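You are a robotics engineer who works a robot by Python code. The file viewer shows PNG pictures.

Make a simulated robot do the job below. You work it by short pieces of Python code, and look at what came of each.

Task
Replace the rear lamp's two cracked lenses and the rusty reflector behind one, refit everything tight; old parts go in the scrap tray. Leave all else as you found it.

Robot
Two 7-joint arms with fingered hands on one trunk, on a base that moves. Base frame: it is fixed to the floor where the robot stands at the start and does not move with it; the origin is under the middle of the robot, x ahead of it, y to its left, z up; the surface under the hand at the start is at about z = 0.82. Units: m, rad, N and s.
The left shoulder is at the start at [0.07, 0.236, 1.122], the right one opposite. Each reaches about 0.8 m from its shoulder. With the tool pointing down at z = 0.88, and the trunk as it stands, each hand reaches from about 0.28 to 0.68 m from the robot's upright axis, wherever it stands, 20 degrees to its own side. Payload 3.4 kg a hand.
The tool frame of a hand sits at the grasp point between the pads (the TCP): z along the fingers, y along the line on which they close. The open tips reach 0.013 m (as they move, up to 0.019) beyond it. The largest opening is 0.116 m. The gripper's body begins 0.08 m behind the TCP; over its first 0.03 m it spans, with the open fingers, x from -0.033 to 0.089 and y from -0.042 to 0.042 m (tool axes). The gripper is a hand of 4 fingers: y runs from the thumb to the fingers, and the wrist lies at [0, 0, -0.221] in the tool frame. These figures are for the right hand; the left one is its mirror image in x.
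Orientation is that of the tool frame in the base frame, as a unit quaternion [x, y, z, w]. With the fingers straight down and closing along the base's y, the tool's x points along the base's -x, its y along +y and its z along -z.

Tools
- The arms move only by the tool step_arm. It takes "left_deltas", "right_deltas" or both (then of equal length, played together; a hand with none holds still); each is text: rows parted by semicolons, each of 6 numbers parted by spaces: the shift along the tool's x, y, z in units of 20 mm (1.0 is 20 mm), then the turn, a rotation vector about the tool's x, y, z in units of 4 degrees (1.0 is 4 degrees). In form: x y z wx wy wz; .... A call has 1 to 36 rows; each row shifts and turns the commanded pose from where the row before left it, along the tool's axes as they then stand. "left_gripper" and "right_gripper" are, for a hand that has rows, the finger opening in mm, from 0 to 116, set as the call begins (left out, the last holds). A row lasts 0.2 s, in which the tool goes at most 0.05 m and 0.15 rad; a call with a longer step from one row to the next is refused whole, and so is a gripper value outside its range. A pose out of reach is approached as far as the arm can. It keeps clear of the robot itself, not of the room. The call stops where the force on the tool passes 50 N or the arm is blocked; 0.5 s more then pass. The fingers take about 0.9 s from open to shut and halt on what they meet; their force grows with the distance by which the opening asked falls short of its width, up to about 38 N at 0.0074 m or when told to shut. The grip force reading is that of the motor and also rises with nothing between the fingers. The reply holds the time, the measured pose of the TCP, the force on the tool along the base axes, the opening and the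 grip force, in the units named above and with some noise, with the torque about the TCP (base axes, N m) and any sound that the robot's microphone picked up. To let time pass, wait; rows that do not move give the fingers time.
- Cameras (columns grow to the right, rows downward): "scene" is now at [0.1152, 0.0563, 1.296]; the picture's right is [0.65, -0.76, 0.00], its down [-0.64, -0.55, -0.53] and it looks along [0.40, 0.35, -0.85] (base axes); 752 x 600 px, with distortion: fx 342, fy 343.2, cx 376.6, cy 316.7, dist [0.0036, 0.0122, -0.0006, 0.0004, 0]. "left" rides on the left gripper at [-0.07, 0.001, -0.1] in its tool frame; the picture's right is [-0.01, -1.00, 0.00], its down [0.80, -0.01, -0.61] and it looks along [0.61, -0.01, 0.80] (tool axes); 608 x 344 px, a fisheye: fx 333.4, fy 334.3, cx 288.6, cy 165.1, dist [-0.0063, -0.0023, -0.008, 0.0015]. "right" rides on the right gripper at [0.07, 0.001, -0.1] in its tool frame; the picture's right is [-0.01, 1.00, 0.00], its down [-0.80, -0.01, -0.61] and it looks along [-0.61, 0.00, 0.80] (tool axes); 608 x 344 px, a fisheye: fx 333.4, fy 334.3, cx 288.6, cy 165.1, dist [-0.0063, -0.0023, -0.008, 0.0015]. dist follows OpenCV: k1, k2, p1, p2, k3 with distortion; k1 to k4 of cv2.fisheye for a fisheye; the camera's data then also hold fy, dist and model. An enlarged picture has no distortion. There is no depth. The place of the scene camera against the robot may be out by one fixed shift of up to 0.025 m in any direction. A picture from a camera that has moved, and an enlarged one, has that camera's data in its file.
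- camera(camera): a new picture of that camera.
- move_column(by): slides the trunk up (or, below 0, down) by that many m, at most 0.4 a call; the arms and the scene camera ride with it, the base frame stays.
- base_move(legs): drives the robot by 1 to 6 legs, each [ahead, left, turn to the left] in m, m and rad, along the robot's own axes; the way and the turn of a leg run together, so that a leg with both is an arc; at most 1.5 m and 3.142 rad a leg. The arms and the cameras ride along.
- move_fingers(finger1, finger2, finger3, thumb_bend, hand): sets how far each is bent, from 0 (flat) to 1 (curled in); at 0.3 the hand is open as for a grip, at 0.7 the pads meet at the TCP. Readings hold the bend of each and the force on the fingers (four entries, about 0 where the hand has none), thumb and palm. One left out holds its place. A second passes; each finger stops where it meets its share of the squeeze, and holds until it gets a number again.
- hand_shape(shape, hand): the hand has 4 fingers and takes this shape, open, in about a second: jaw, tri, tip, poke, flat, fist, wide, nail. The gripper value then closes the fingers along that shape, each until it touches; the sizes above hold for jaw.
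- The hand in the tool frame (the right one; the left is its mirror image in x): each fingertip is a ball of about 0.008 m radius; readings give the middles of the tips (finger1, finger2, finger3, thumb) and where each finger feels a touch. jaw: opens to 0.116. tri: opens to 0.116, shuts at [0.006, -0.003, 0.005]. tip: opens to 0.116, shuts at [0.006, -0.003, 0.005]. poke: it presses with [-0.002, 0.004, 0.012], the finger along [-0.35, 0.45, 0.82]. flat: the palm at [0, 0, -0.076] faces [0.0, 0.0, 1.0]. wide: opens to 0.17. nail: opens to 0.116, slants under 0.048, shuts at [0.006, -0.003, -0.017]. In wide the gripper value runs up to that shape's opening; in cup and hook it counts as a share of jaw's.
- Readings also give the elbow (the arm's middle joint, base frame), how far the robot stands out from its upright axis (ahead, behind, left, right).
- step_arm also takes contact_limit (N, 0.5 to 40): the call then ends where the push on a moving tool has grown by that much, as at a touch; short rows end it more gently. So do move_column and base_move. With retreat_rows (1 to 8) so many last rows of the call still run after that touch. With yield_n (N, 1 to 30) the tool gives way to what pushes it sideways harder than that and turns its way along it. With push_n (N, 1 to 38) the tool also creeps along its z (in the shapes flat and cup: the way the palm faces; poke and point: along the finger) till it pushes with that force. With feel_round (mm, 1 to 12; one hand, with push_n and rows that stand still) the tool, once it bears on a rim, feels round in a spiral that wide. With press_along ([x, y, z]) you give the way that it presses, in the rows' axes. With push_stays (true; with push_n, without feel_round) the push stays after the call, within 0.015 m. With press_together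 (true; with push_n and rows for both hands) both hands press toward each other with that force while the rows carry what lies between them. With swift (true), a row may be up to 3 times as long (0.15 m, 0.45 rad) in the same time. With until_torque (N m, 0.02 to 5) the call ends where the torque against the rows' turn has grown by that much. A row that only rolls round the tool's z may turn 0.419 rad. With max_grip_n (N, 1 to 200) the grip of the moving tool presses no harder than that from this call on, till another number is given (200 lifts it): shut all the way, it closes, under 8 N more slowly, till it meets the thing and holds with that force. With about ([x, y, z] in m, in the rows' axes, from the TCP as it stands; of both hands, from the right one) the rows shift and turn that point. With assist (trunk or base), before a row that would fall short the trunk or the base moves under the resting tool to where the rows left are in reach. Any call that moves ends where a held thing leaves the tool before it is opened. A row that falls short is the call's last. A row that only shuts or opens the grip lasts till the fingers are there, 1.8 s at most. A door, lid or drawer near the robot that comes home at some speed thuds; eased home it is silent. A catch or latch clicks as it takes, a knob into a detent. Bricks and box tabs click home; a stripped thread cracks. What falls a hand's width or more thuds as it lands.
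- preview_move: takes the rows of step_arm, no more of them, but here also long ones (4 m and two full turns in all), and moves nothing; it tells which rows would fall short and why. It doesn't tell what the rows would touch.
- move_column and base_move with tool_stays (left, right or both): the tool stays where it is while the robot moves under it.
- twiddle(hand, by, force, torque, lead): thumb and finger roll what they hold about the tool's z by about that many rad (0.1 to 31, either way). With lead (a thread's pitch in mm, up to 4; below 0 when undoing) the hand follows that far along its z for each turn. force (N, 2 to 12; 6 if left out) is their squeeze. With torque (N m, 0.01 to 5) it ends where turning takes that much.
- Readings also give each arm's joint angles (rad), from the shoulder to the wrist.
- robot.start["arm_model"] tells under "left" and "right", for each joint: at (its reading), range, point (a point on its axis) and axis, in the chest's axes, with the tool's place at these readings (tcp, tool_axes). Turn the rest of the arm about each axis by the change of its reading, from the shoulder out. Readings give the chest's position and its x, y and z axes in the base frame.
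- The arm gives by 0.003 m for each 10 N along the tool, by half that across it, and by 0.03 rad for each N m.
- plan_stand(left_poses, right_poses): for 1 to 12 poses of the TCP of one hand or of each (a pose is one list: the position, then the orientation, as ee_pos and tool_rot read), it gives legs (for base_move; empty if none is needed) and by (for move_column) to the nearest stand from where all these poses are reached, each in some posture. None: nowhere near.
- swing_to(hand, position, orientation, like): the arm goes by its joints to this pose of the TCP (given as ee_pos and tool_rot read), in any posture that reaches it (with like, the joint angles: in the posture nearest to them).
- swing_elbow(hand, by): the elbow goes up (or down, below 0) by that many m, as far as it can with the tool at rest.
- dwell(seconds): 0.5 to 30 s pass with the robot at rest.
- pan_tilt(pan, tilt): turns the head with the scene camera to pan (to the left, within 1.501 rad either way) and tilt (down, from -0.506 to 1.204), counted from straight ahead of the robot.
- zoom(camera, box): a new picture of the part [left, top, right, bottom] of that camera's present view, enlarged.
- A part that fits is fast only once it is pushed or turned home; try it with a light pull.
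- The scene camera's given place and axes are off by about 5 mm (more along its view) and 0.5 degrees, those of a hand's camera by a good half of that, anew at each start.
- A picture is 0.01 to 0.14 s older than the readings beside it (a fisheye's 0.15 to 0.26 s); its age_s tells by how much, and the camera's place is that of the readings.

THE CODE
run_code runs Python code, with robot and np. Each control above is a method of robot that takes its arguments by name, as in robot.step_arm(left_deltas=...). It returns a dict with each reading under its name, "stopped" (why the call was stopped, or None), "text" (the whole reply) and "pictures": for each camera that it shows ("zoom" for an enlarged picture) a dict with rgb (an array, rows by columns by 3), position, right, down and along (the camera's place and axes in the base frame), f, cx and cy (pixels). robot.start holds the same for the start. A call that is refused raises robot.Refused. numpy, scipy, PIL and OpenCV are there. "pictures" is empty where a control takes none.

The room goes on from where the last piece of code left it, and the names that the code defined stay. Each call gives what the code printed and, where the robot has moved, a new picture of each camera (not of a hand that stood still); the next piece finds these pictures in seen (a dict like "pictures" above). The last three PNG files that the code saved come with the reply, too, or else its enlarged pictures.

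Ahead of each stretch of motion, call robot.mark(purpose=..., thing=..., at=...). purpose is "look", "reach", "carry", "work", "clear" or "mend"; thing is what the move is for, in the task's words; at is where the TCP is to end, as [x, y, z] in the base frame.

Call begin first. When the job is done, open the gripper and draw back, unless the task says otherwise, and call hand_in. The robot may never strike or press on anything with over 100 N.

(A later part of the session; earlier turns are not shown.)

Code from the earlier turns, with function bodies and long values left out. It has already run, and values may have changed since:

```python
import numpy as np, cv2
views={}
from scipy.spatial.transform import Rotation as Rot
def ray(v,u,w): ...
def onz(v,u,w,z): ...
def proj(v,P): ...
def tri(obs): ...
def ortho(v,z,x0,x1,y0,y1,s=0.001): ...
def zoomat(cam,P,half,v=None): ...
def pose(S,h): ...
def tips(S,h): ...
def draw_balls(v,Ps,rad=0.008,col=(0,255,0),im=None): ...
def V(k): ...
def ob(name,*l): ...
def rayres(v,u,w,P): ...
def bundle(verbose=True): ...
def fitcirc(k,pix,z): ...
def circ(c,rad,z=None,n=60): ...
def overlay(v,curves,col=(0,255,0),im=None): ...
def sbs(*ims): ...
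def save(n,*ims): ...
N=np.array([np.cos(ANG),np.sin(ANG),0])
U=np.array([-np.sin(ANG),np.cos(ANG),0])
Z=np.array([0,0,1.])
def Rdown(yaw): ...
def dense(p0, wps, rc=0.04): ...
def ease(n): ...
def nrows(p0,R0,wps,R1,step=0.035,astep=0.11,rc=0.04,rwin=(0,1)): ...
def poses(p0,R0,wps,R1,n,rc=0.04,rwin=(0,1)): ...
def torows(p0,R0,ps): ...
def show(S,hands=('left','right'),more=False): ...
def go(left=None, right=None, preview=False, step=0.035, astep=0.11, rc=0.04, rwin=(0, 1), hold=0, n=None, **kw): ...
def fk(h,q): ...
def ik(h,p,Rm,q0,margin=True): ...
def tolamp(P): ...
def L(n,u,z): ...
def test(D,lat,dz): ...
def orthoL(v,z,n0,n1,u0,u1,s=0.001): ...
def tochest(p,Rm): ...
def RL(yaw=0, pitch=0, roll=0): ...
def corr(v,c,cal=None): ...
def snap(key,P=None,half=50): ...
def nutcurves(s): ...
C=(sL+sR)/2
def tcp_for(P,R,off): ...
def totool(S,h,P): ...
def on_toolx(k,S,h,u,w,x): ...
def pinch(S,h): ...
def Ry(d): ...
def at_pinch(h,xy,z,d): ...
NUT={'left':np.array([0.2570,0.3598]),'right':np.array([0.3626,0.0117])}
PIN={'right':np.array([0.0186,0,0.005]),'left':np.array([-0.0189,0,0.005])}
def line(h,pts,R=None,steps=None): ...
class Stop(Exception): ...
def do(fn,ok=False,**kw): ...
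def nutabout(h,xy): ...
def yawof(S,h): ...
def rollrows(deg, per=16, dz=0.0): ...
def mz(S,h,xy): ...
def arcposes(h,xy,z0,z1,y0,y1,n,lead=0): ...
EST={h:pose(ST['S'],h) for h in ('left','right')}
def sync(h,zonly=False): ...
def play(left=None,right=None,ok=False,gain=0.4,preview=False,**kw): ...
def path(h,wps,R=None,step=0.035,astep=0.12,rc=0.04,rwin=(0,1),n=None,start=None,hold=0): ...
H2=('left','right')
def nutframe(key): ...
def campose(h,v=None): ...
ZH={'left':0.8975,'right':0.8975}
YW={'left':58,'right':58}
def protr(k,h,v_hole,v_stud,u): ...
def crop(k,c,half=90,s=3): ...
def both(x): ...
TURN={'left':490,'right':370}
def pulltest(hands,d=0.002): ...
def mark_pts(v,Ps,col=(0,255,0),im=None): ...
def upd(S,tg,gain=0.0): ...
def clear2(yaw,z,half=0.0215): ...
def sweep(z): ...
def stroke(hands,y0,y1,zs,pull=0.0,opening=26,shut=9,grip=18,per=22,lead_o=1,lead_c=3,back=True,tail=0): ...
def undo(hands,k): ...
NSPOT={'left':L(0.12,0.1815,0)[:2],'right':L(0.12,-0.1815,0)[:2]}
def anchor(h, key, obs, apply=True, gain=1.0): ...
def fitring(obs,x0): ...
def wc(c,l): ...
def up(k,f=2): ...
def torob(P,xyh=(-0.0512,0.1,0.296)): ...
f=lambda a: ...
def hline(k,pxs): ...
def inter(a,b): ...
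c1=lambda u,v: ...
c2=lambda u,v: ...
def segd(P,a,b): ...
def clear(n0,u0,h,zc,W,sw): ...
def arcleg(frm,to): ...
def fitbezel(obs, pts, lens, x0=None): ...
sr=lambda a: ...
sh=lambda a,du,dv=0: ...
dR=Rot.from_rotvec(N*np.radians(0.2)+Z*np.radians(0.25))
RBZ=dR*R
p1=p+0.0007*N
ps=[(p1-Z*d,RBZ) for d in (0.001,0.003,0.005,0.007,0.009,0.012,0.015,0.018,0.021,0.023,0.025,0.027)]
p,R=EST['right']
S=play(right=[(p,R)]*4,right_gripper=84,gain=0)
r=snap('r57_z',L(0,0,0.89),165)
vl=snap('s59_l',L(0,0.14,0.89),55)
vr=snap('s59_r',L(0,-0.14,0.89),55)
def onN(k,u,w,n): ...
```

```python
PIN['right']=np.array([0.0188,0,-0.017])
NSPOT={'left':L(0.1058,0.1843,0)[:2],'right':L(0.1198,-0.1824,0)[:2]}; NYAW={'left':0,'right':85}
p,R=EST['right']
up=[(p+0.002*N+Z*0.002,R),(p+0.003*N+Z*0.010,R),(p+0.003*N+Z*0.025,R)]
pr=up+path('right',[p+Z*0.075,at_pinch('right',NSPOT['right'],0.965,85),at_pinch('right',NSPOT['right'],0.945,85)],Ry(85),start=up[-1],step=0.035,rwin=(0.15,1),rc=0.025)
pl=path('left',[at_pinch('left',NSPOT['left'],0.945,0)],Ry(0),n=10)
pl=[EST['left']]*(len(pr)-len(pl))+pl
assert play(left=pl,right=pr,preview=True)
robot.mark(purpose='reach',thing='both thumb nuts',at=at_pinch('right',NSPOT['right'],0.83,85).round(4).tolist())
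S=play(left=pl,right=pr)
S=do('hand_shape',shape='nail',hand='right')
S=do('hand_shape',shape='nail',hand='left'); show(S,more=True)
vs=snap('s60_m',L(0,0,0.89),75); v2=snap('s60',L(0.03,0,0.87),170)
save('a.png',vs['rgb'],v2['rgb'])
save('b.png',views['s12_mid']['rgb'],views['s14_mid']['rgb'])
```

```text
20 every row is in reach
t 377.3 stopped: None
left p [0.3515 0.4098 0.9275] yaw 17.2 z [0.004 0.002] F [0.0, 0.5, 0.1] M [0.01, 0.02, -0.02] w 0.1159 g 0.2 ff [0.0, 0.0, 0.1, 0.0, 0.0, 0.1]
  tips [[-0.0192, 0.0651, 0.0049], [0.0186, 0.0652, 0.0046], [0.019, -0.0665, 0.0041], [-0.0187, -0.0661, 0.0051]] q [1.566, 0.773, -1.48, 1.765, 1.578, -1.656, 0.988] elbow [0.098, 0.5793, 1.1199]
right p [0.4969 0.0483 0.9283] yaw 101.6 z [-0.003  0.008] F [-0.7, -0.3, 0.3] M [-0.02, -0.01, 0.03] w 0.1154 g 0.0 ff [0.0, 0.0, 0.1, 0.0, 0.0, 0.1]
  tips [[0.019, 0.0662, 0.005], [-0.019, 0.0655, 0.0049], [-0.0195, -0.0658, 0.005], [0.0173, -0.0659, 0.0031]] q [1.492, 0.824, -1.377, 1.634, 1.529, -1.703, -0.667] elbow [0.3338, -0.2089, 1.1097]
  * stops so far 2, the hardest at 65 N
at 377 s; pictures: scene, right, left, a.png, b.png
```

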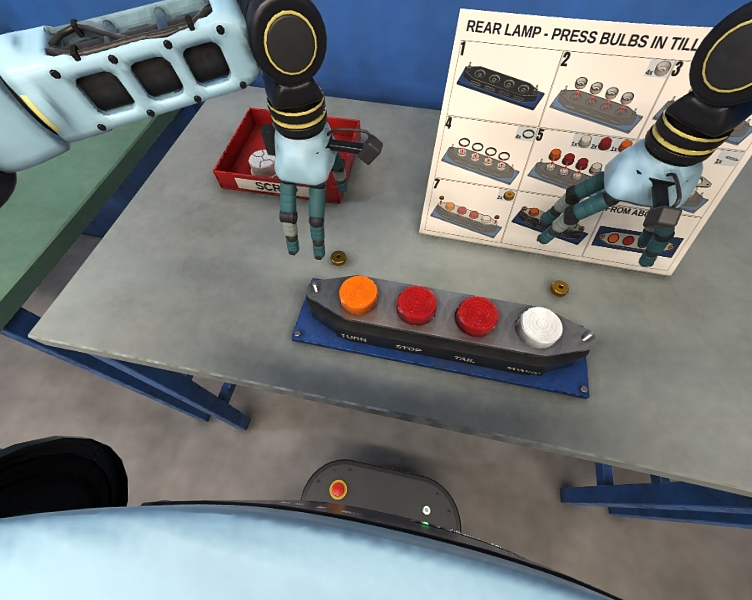

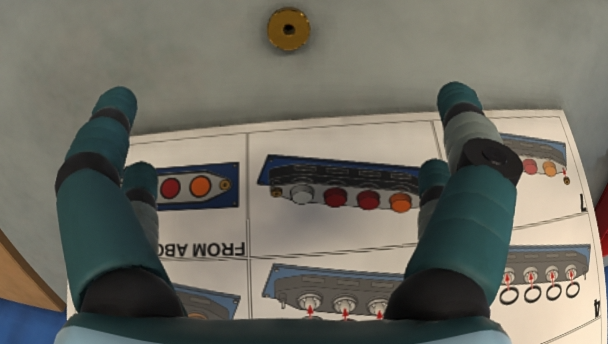

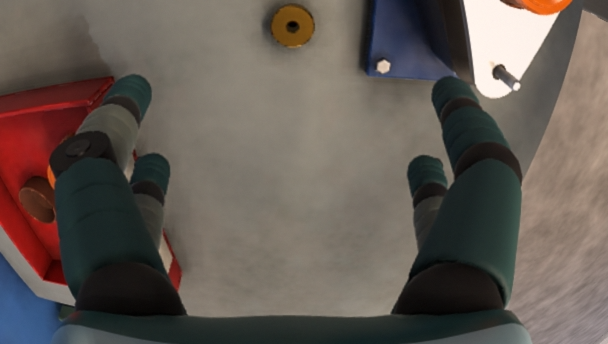

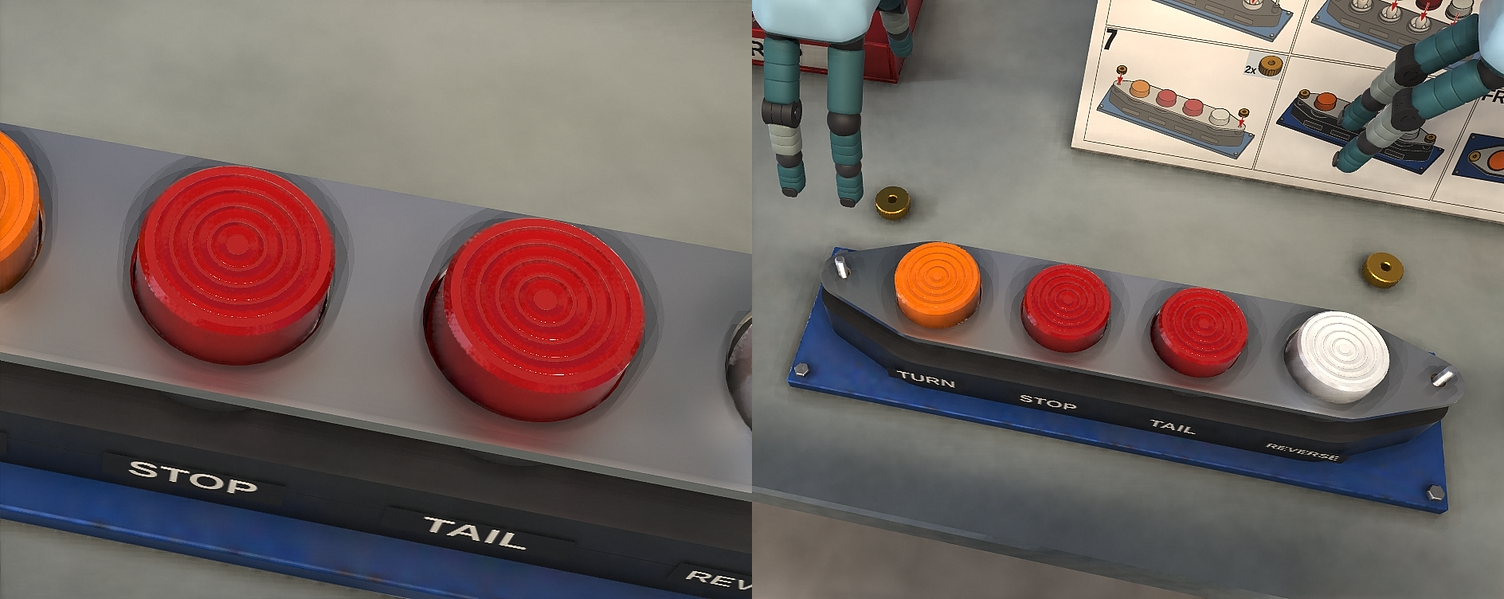

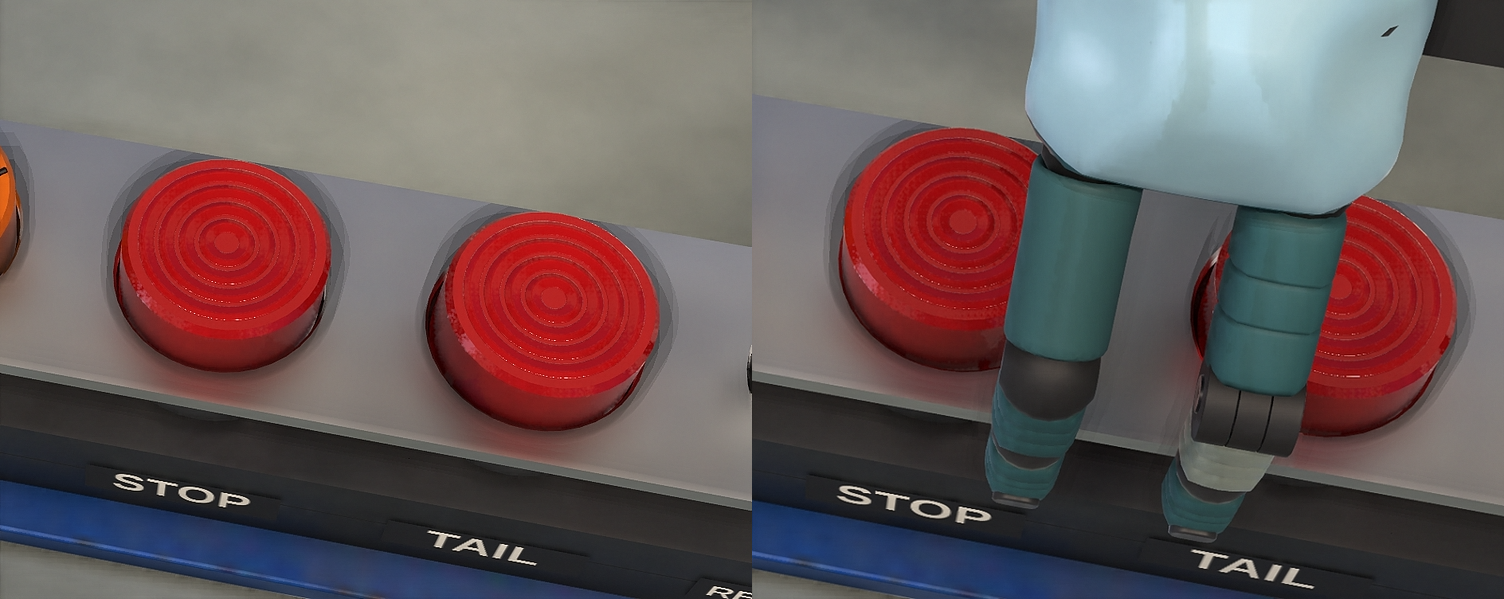

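```python
for h in H2:
    k=h[0]+'60_n'; v=snap(k,np.r_[NSPOT[h],0.8315],40)
save('a.png',views['l60_n']['rgb'],views['r60_n']['rgb'])
ps={h:[EST[h]]+path(h,[at_pinch(h,NSPOT[h],0.848,NYAW[h])],Ry(NYAW[h]),n=7,hold=1) for h in H2}
assert play(**ps,preview=True)
S=play(**ps,left_gripper=36,right_gripper=36); show(S,more=True)
for h in H2:
    k=h[0]+'61_n'; v=snap(k,np.r_[NSPOT[h],0.8315],75)
    p,R=campose(h,views[k]); print(h,'pinch',tolamp(pinch(S,h)),'cam',tolamp(p+R.apply(PIN[h])))
save('b.png',*[overlay(V(h[0]+'61_n'),[circ(np.r_[NSPOT[h],0.8315],0.013),circ(np.r_[NSPOT[h],0.8315],0.004)]) for h in H2])
```

```text
9 every row is in reach
t 380.8 stopped: None
left p [0.3511 0.4114 0.8295] yaw 16.8 z [-0.002  0.001] F [0.2, 0.5, 0.5] M [0.01, 0.02, -0.01] w 0.0363 g 0.0 ff [0.0, 0.0, 0.1, 0.0, 0.0, 0.0]
  tips [[-0.0192, 0.0252, -0.0163], [0.0191, 0.0248, -0.0164], [0.0188, -0.025, -0.0161], [-0.0183, -0.0253, -0.0158]] q [1.412, 0.763, -1.583, 1.735, 1.435, -1.471, 0.969] elbow [0.098, 0.5753, 1.0858]
right p [0.4944 0.0483 0.8301] yaw 102.1 z [0. 0.] F [0.0, -0.3, 0.8] M [0.0, 0.04, 0.02] w 0.0353 g 0.0 ff [0.0, 0.1, 0.1, 0.0, 0.1, 0.0]
  tips [[0.019, 0.0251, -0.0159], [-0.0186, 0.0252, -0.0174], [-0.0188, -0.0246, -0.0168], [0.0202, -0.0248, -0.0174]] q [1.316, 0.817, -1.443, 1.618, 1.393, -1.518, -0.681] elbow [0.3283, -0.2057, 1.0713]
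  * left joints allow a turn about the tool's z of [3.84, -2.094]
  * right joints allow a turn about the tool's z of [3.665, -2.269]
  * stops so far 2, the hardest at 65 N
left pinch [0.1061 0.1854 0.8455] cam [0.1065 0.1855 0.8478]
right pinch [ 0.1182 -0.1831  0.8467] cam [ 0.119  -0.1832  0.847 ]
at 381 s; pictures: scene, right, left, a.png, b.png
```

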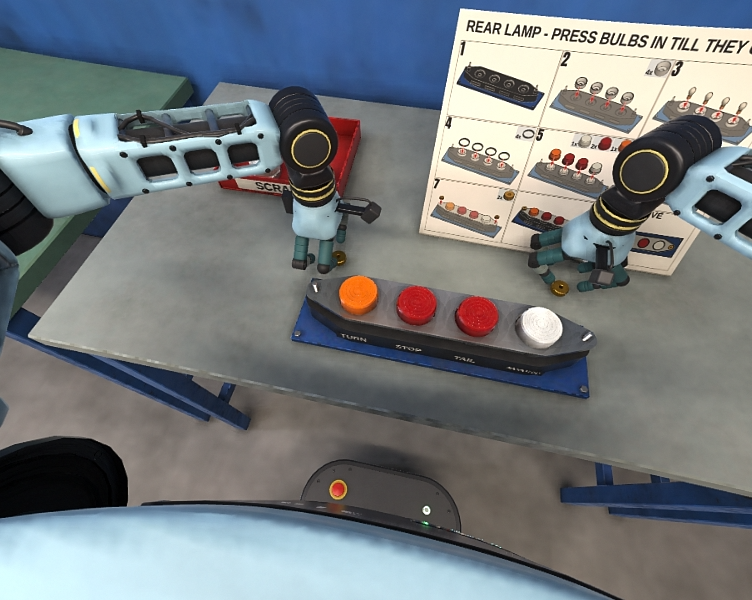

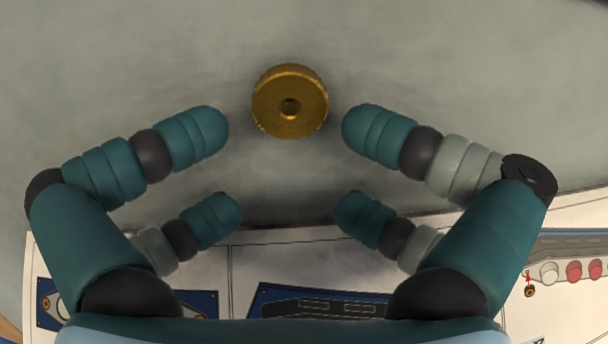

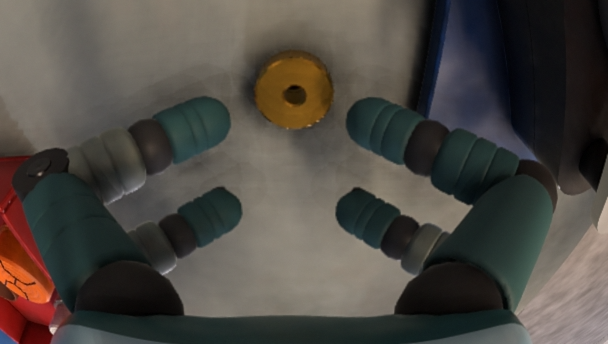

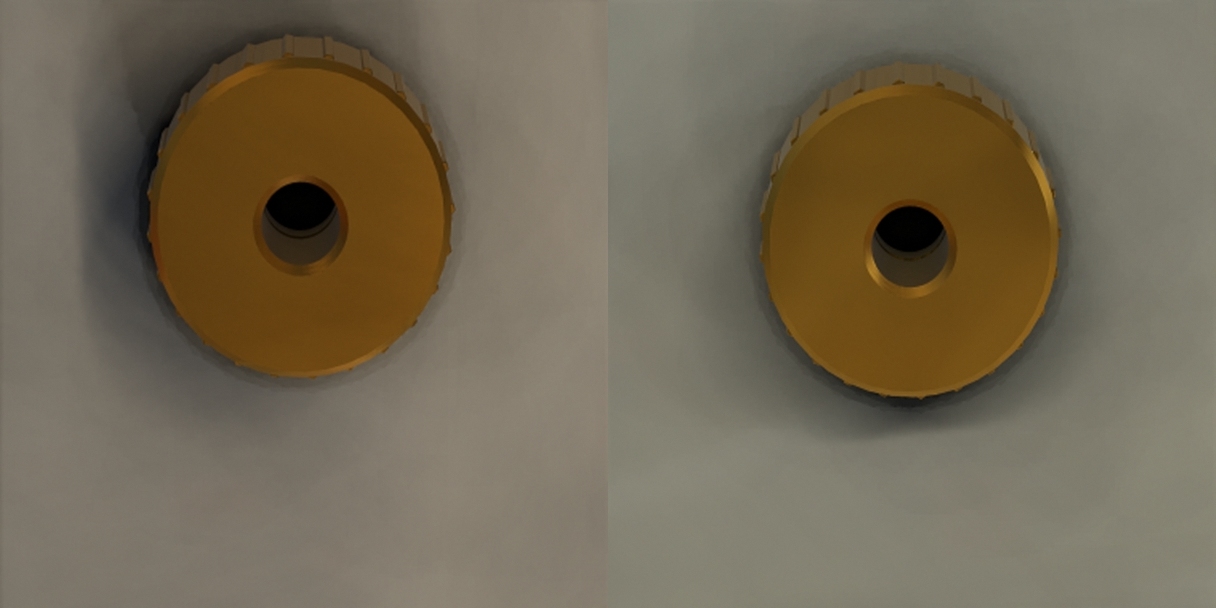

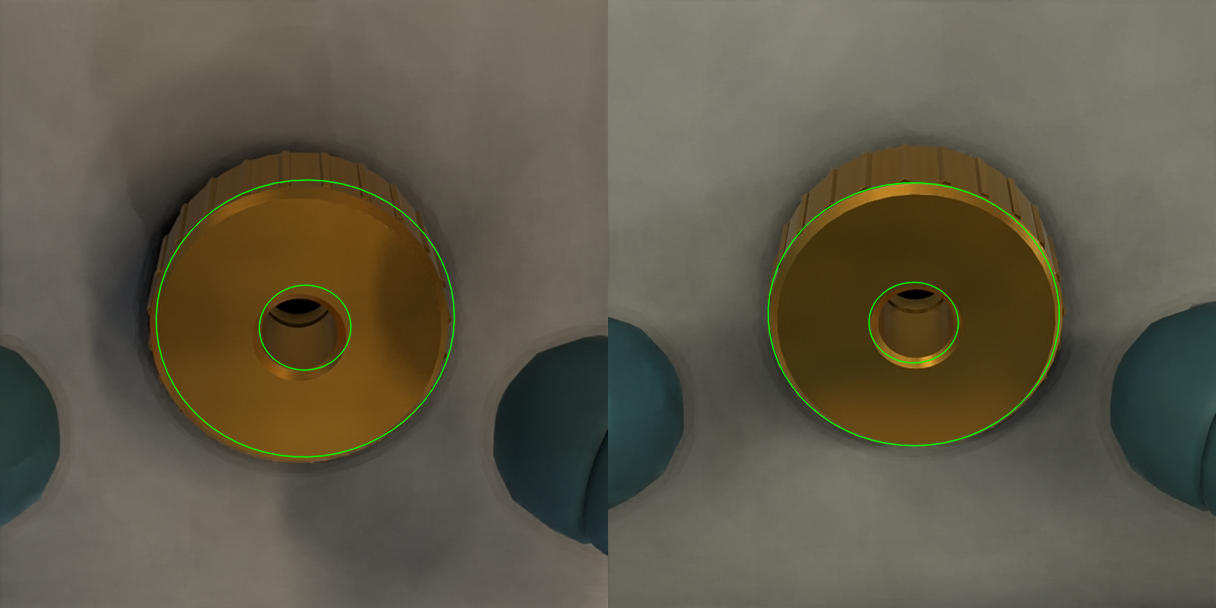

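```python
anchor('left','l61_n',[(299,334,np.r_[NSPOT['left'],0.8315])])
anchor('right','r61_n',[(308,328,np.r_[NSPOT['right'],0.8315])])
ps={h:[(at_pinch(h,NSPOT[h],z,NYAW[h]),Ry(NYAW[h])) for z in (0.843,0.837,0.833,0.8315)] for h in H2}
S=play(**ps,gain=0)
S=play(**{h:[EST[h]]*3 for h in H2},push_n=3,gain=0); show(S)
for h in H2:
    k=h[0]+'62_n'; v=snap(k,np.r_[NSPOT[h],0.8315],95)
    p,R=campose(h,views[k]); print(h,'pinch',tolamp(pinch(S,h)),'cam',tolamp(p+R.apply(PIN[h])))
save('b.png',*[overlay(V(h[0]+'62_n'),[circ(np.r_[NSPOT[h],0.8315],0.013),circ(np.r_[NSPOT[h],0.8315],0.004)]) for h in H2])
```

```text
anchor left seen shift [-0.2935 -0.6787] EST correction mm [0.0751 0.3667] dz 0.5
anchor right seen shift [-0.4391 -0.3471] EST correction mm [-0.7288 -0.877 ] dz -0.6
t 383.2 stopped: None
left p [0.3504 0.4111 0.8127] yaw 16.7 z [-0.002  0.001] F [0.0, 0.2, 2.6] M [-0.04, 0.02, -0.01] w 0.0354 g 0.0 ff [1.0, 0.1, 0.0, 0.1, 1.6, 0.0]
right p [0.4966 0.0488 0.8125] yaw 102.2 z [ 0.002 -0.002] F [-0.1, 0.5, 2.5] M [0.05, 0.0, 0.01] w 0.0353 g 0.0 ff [0.7, 1.4, 0.4, 0.1, 1.0, 0.0]
  * left_mean force [-0.22, 0.1, 0.95]
  * left_touch [[-0.0189, 0.024, -0.0077], None, None, [-0.0225, -0.0241, -0.0067]]
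  * right_mean force [0.2, 0.23, 1.45]
  * right_touch [[0.0194, 0.0239, -0.0077], [-0.0181, 0.0236, -0.0079], [-0.0174, -0.0238, -0.0077], [0.0181, -0.0242, -0.0076]]
  * left joints allow a turn about the tool's z of [3.84, -2.094]
  * right joints allow a turn about the tool's z of [3.665, -2.269]
  * stops so far 2, the hardest at 65 N
left pinch [0.1049 0.1852 0.8297] cam [0.1057 0.1841 0.8291]
right pinch [ 0.1204 -0.1832  0.8291] cam [ 0.1205 -0.1815  0.829 ]
at 383 s; pictures: scene, right, left, b.png
```

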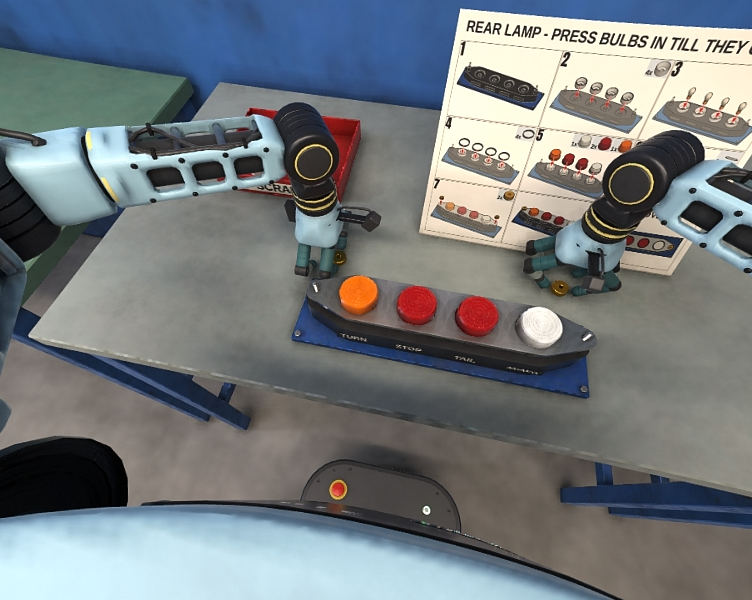

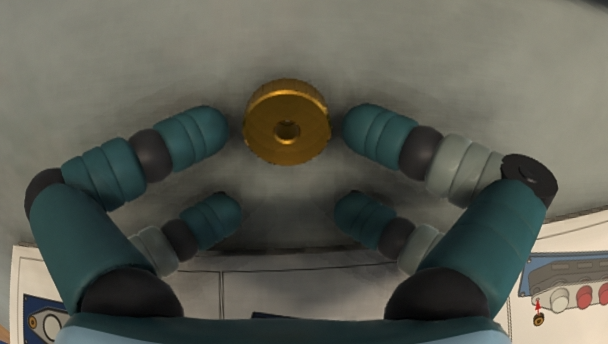

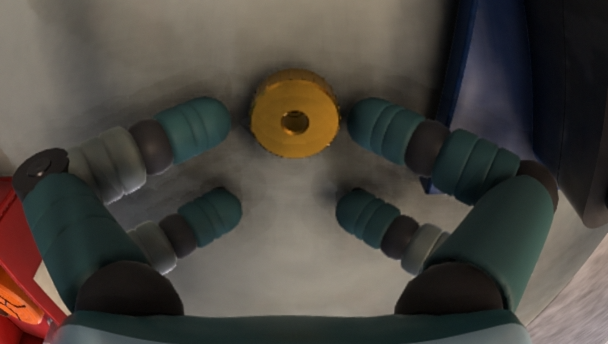

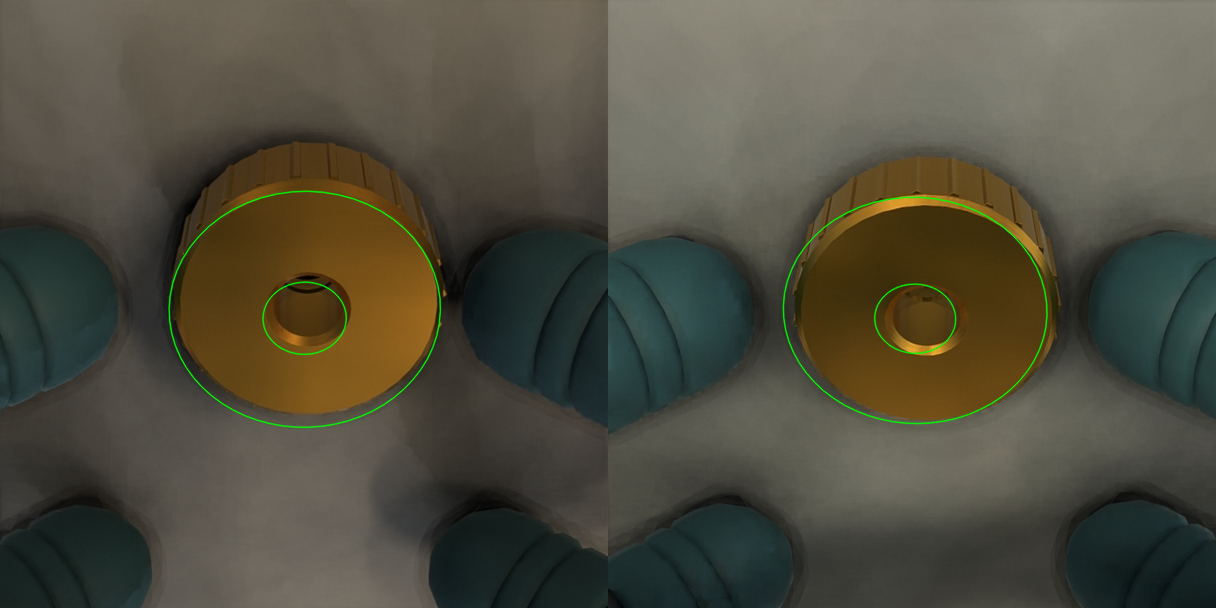

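```python
S=play(**{h:[EST[h]]*3 for h in H2},left_gripper=9,right_gripper=9,max_grip_n=7,push_n=2,gain=0); show(S,more=True)
for h in H2: snap(h[0]+'63_raw'); snap(h[0]+'63_n',np.r_[NSPOT[h],0.8315],95)
save('a.png',views['l63_raw']['rgb'],views['l18_raw']['rgb'])
save('b.png',views['r63_raw']['rgb'],views['r18_raw']['rgb'])
save('c.png',views['l63_n']['rgb'],views['r63_n']['rgb'])
```

```text
t 384.3 stopped: None
left p [0.3511 0.4101 0.8113] yaw 16.7 z [-0.002  0.001] F [0.2, -0.3, 0.6] M [0.01, -0.01, -0.03] w 0.0161 g 6.4 ff [7.1, 0.1, 0.0, 0.0, 7.4, 0.1]
  tips [[-0.019, 0.0174, -0.0168], [0.0184, 0.0112, -0.0198], [0.0193, -0.0111, -0.0196], [-0.0196, -0.0171, -0.0162]] q [1.381, 0.754, -1.595, 1.719, 1.407, -1.44, 0.965] elbow [0.0969, 0.5754, 1.0774]
right p [0.4953 0.0484 0.8109] yaw 102.2 z [ 0.    -0.002] F [0.8, -0.3, -1.0] M [0.0, 0.02, -0.01] w 0.0177 g 6.8 ff [7.0, 0.0, 0.0, 0.0, 7.0, 0.0]
  tips [[0.0187, 0.0174, -0.0181], [-0.0189, 0.0122, -0.02], [-0.0186, -0.0123, -0.0208], [0.0188, -0.0172, -0.0179]] q [1.288, 0.803, -1.454, 1.593, 1.37, -1.487, -0.689] elbow [0.3313, -0.2042, 1.0655]
  * left_mean force [0.21, -0.02, 1.63]
  * left_touch [[-0.0179, 0.0132, -0.0174], None, None, [-0.0197, -0.0126, -0.017]]
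  * right_mean force [0.17, 0.35, 1.91]
  * right_touch [[0.0192, 0.012, -0.018], None, None, [0.0181, -0.0113, -0.0184]]
  * left joints allow a turn about the tool's z of [3.84, -2.094]
  * right joints allow a turn about the tool's z of [3.665, -2.269]
  * stops so far 2, the hardest at 65 N
at 384 s; pictures: scene, right, left, a.png, b.png, c.png
```

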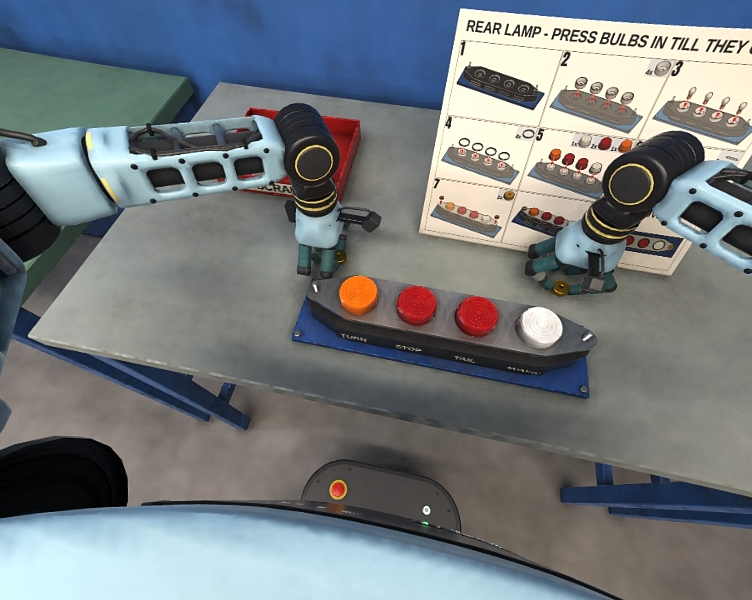

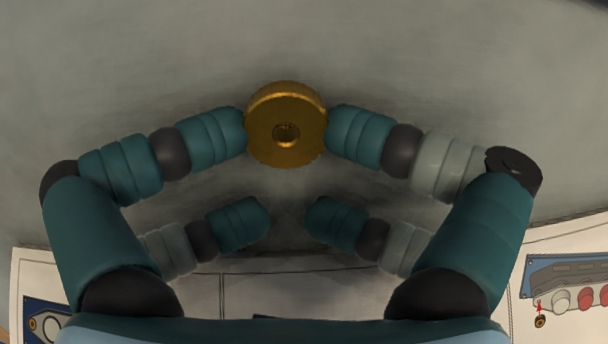

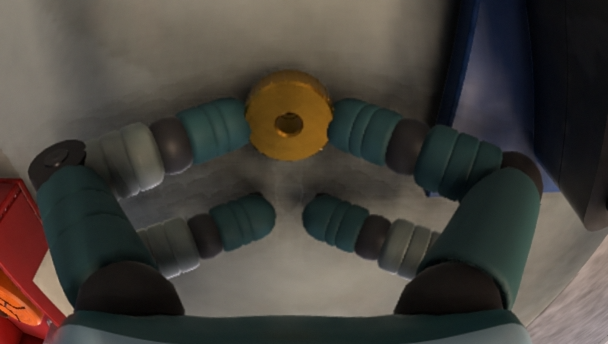

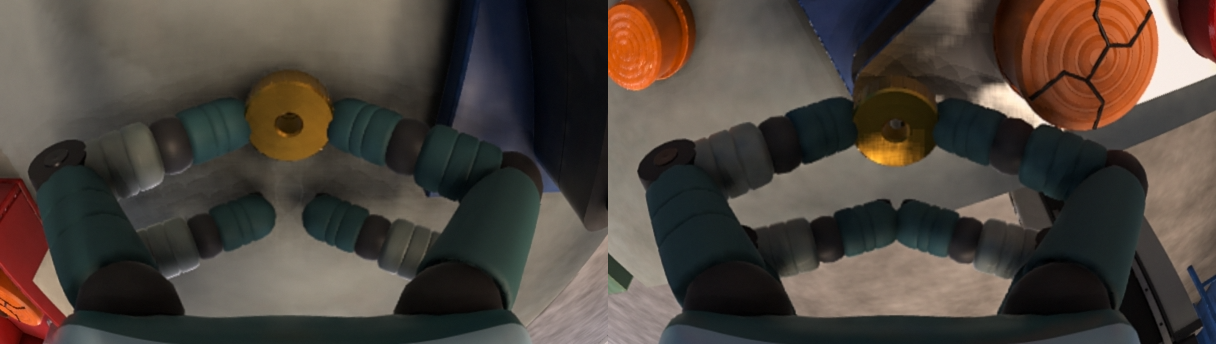

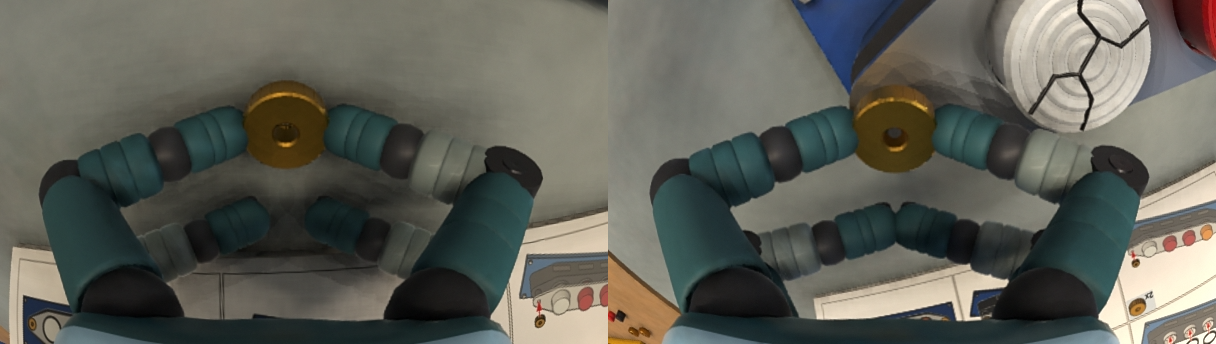

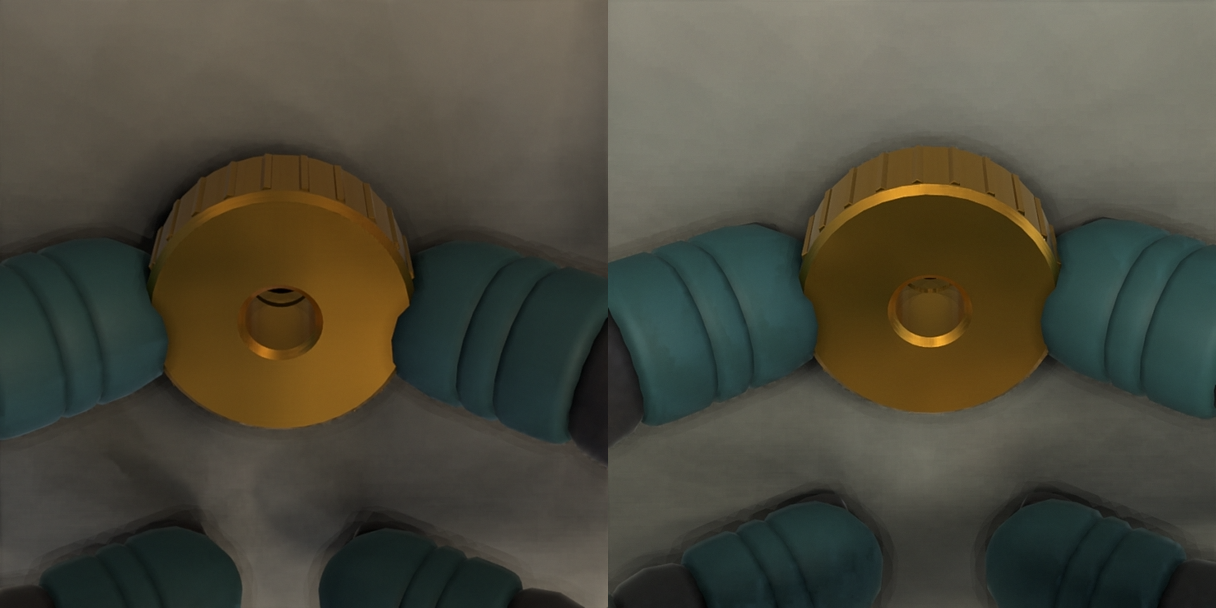

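```python
Y0=62
ps={}
for h in H2:
    p,R=EST[h]; up=[(p+Z*d,R) for d in (0.004,0.012,0.022)]
    ps[h]=up+path(h,[at_pinch(h,NSPOT[h],0.932,NYAW[h]),at_pinch(h,NUT[h],0.936,Y0),at_pinch(h,NUT[h],0.916,Y0)],Ry(Y0),start=up[-1],rwin=(0.25,0.9),n=15,rc=0.02,hold=1)
assert play(**ps,preview=True)
robot.mark(purpose='carry',thing='both thumb nuts to their studs',at=at_pinch('right',NUT['right'],0.901,Y0).round(4).tolist())
S=play(**ps); show(S,more=True)
for h in H2:
    k=h[0]+'64_n'; snap(h[0]+'64_raw'); snap(k,np.r_[NUT[h],0.908],75); snap('s64_'+h[0],np.r_[NUT[h],0.905],35)
    p,R=campose(h,views[k]); print(h,'pinch',tolamp(pinch(S,h)),'cam',tolamp(p+R.apply(PIN[h])))
save('a.png',*[overlay(V(h[0]+'64_n'),[circ(np.r_[NUT[h],0.9036],0.003),circ(np.r_[NUT[h],0.8895],0.004)]) for h in H2])
save('b.png',views['s64_l']['rgb'],views['s64_r']['rgb'])
```

```text
19 every row is in reach
t 388.4 stopped: None
left p [0.2386 0.3643 0.8997] yaw 78.7 z [ 0.002 -0.   ] F [0.0, 0.3, -0.5] M [0.02, -0.02, 0.0] w 0.0163 g 6.8 ff [7.1, 0.0, 0.0, 0.0, 7.1, 0.0]
  tips [[-0.019, 0.0174, -0.0168], [0.0184, 0.0112, -0.0198], [0.0193, -0.0111, -0.0196], [-0.0196, -0.0171, -0.0162]] q [1.489, 0.963, -1.477, 2.276, 1.55, -1.618, 2.379] elbow [0.0544, 0.6063, 1.1068]
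right p [0.3814 0.0062 0.8994] yaw 78.9 z [0.001 0.006] F [-0.1, -0.5, -0.7] M [0.01, 0.01, -0.03] w 0.0173 g 7.4 ff [7.0, 0.1, 0.1, 0.0, 7.0, 0.0]
  tips [[0.0189, 0.0178, -0.0175], [-0.0189, 0.0122, -0.02], [-0.0186, -0.0123, -0.0208], [0.0188, -0.0172, -0.0179]] q [1.361, 1.141, -1.333, 2.197, 1.527, -1.655, -0.028] elbow [0.2852, -0.2841, 1.0942]
  * left_touch [[-0.0171, 0.0135, -0.0167], None, None, [-0.019, -0.0115, -0.017]]
  * right_touch [[0.0197, 0.0131, -0.0169], None, None, [0.0182, -0.0126, -0.0177]]
  * left joints allow a turn about the tool's z of [5.236, -0.524]
  * right joints allow a turn about the tool's z of [2.967, -2.967]
  * stops so far 2, the hardest at 65 N
left pinch [0.0019 0.1829 0.9162] cam [0.0021 0.1815 0.9179]
right pinch [ 0.0008 -0.1833  0.9171] cam [ 0.0008 -0.1808  0.9176]
at 388 s; pictures: scene, right, left, a.png, b.png
```

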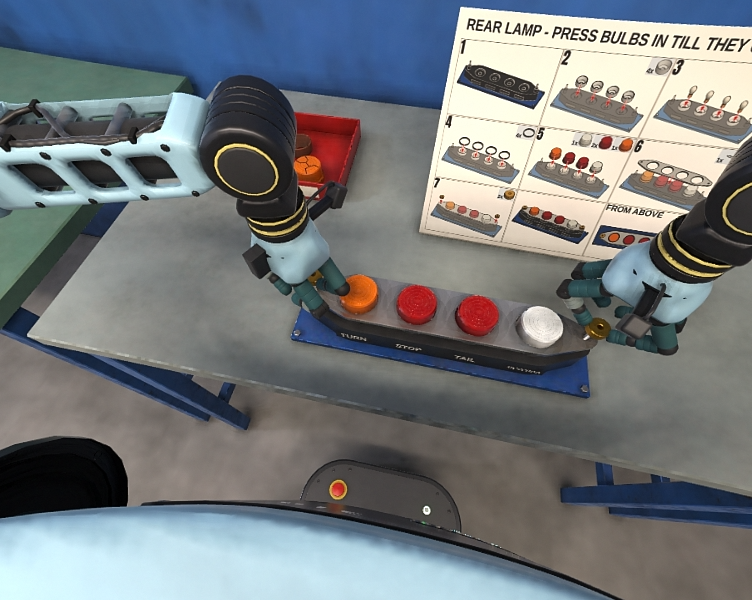

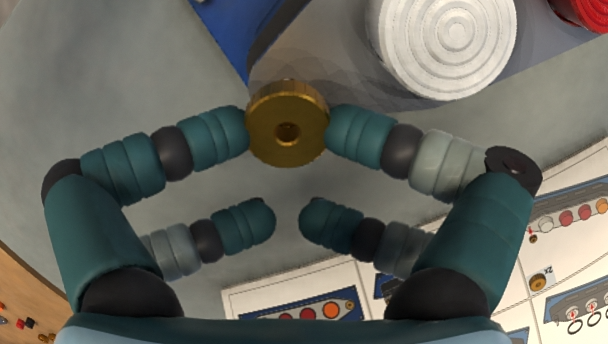

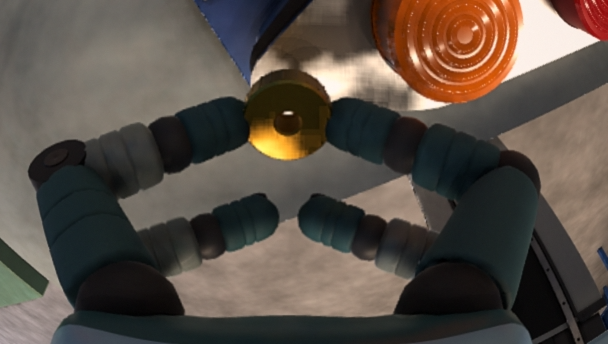

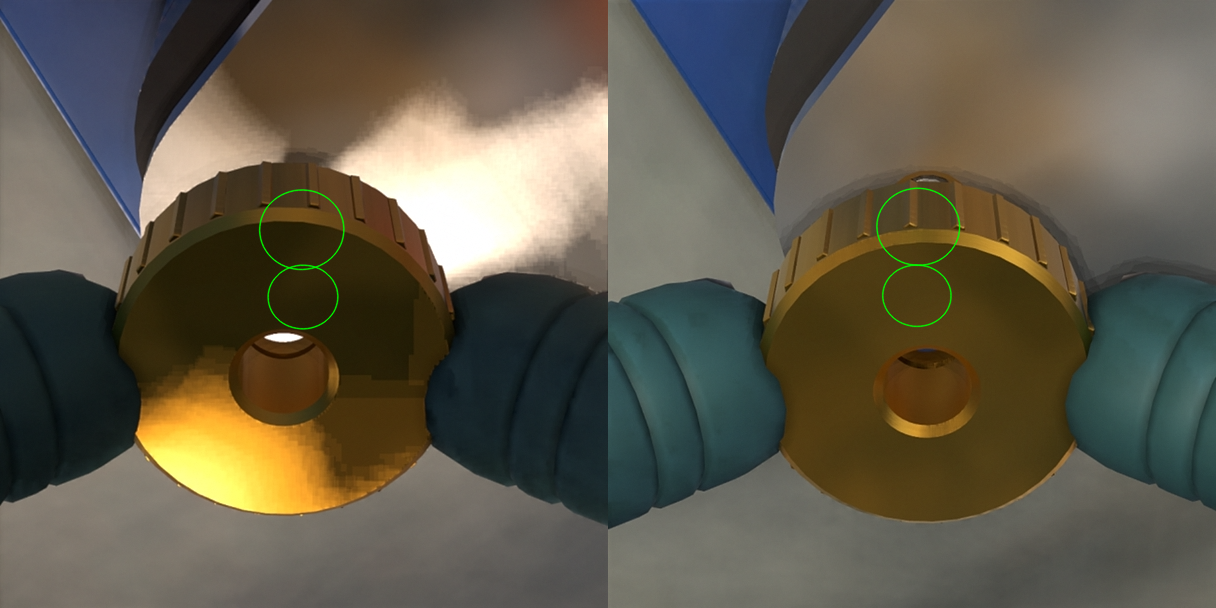

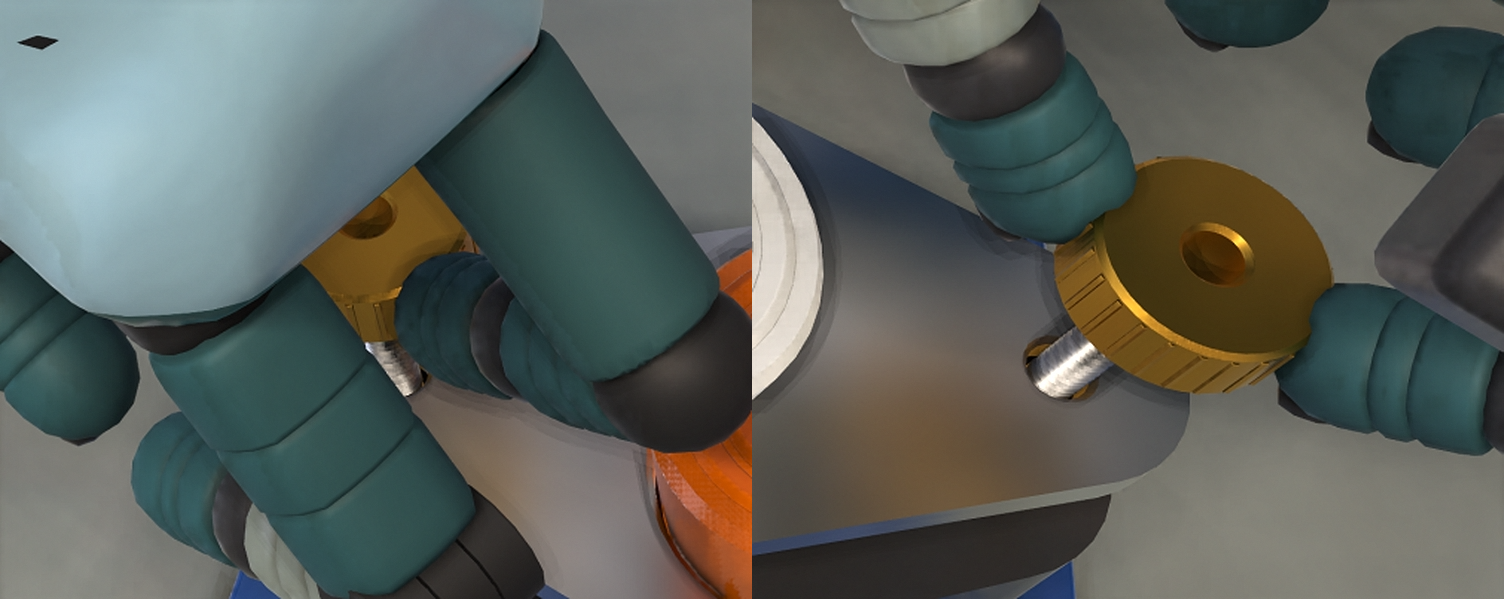

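```python
LENS={'left':onz(V('s59_l'),470,275,0.9053),'right':onz(V('s59_r'),1059-752,244,0.9053)}
STUD={'left':onz(V('s59_l'),167,224,0.9038),'right':onz(V('s59_r'),1397-752,309,0.9038)}
for h in H2:
    print(h,'lens',tolamp(LENS[h]),'stud',tolamp(STUD[h]),'NUT',tolamp(np.r_[NUT[h],0]))
    snap(h[0]+'64_L',LENS[h],45)
save('a.png',*[mark_pts(V(h[0]+'64_L'),[LENS[h]]) for h in H2])
save('b.png',*[overlay(V('s64_'+h[0]),[circ(STUD[h],0.003,z=0.8895),circ(STUD[h],0.003,z=0.8965),circ(STUD[h],0.004,z=0.920),circ(STUD[h],0.013,z=0.9195),circ(STUD[h],0.013,z=0.9105)]) for h in H2])
for h,px in (('left',(284,378)),('right',(927-608,392))):
    k=h[0]+'64_n'; p,R=campose(h,views[k]); print(h,'nut by hand cam',tolamp(onz(V(k),*px,p[2]+0.0203)), 'tcp z',p[2], 'k2',campose(h,views[h[0]+'64_L'])[0]-p)
```

```text
left lens [0.001  0.1212 0.9053] stud [0.0013 0.1837 0.9038] NUT [0.0011 0.1822 0.    ]
right lens [ 0.0008 -0.1203  0.9053] stud [ 0.0007 -0.1816  0.9038] NUT [ 0.001  -0.1816  0.    ]
left nut by hand cam [0.0037 0.1826 0.9211] tcp z 0.90084911901138 k2 [0. 0. 0.]
right nut by hand cam [ 0.0006 -0.1803  0.921 ] tcp z 0.9007073166437796 k2 [0. 0. 0.]
at 388 s; pictures: a.png, b.png
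```

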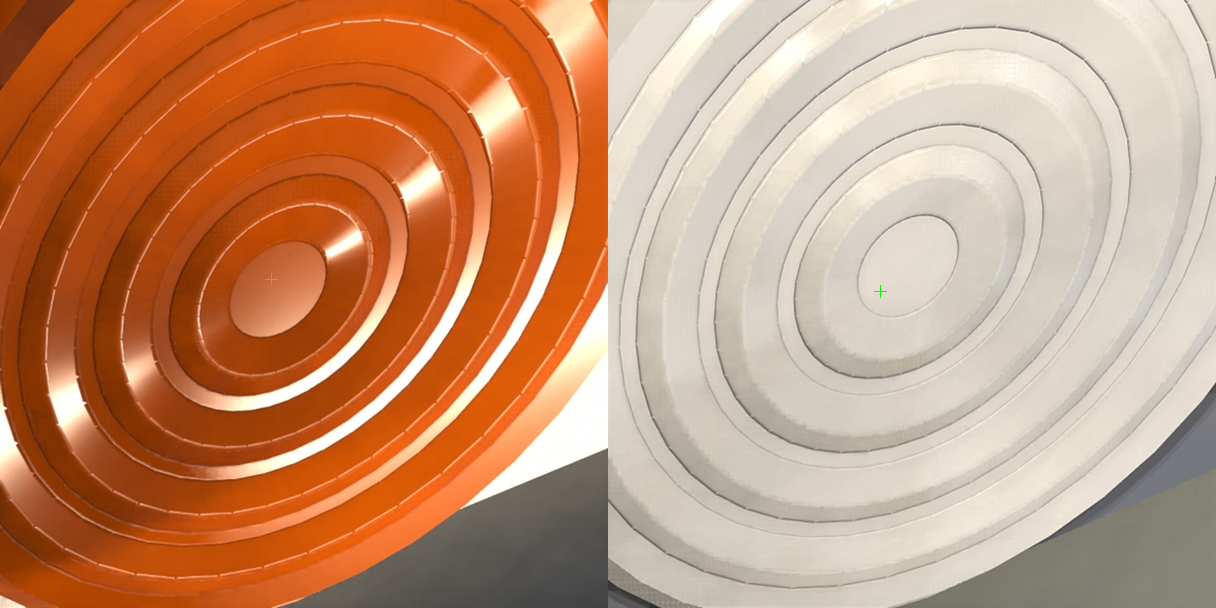

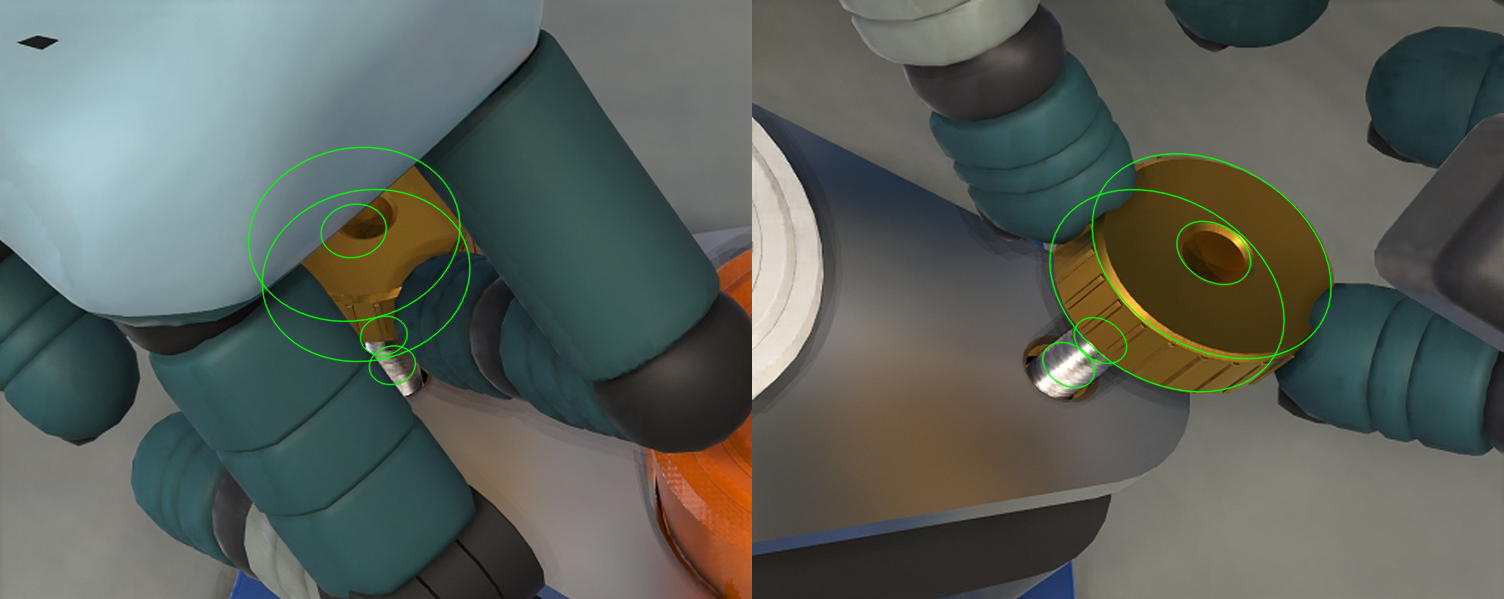

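```python
for h,px,lp in (('left',(284,378),(278,289)),('right',(927-608,392),(908-608,266))):
    k=h[0]+'64_n'; p,R=campose(h,views[k])
    for dz in (0.0,-0.001):
        o,d=ray(V(h[0]+'64_L'),*lp); o=o+Z*dz; lens=o+d*(0.9053-o[2])/d[2]
        nut=onz(V(k),*px,p[2]+0.0203)
        e=(nut-lens)-(STUD[h]-LENS[h]); print(h,dz,'nut-stud N,U mm',round(e@N*1000,1),round(e@U*1000,1))
for h,px,sb in (('left',(366,213),(399,364)),('right',(1217-752,254),(1068-752,368))):
    k='s64_'+h[0]
    for zt in (0.9195,0.921):
        e=onz(V(k),*px,zt)-STUD[h]; print(h,zt,'scene nut-stud',round(e@N*1000,1),round(e@U*1000,1))
```

```text
left 0.0 nut-stud N,U mm 3.3 -0.8
left -0.001 nut-stud N,U mm 2.8 -1.2
right 0.0 nut-stud N,U mm 0.6 -0.5
right -0.001 nut-stud N,U mm 1.0 -0.2
left 0.9195 scene nut-stud 3.1 -0.6
left 0.921 scene nut-stud 2.2 -1.2
right 0.9195 scene nut-stud 0.2 -0.7
right 0.921 scene nut-stud -0.8 0.2
at 388 s; pictures: none, as the robot has not moved
```

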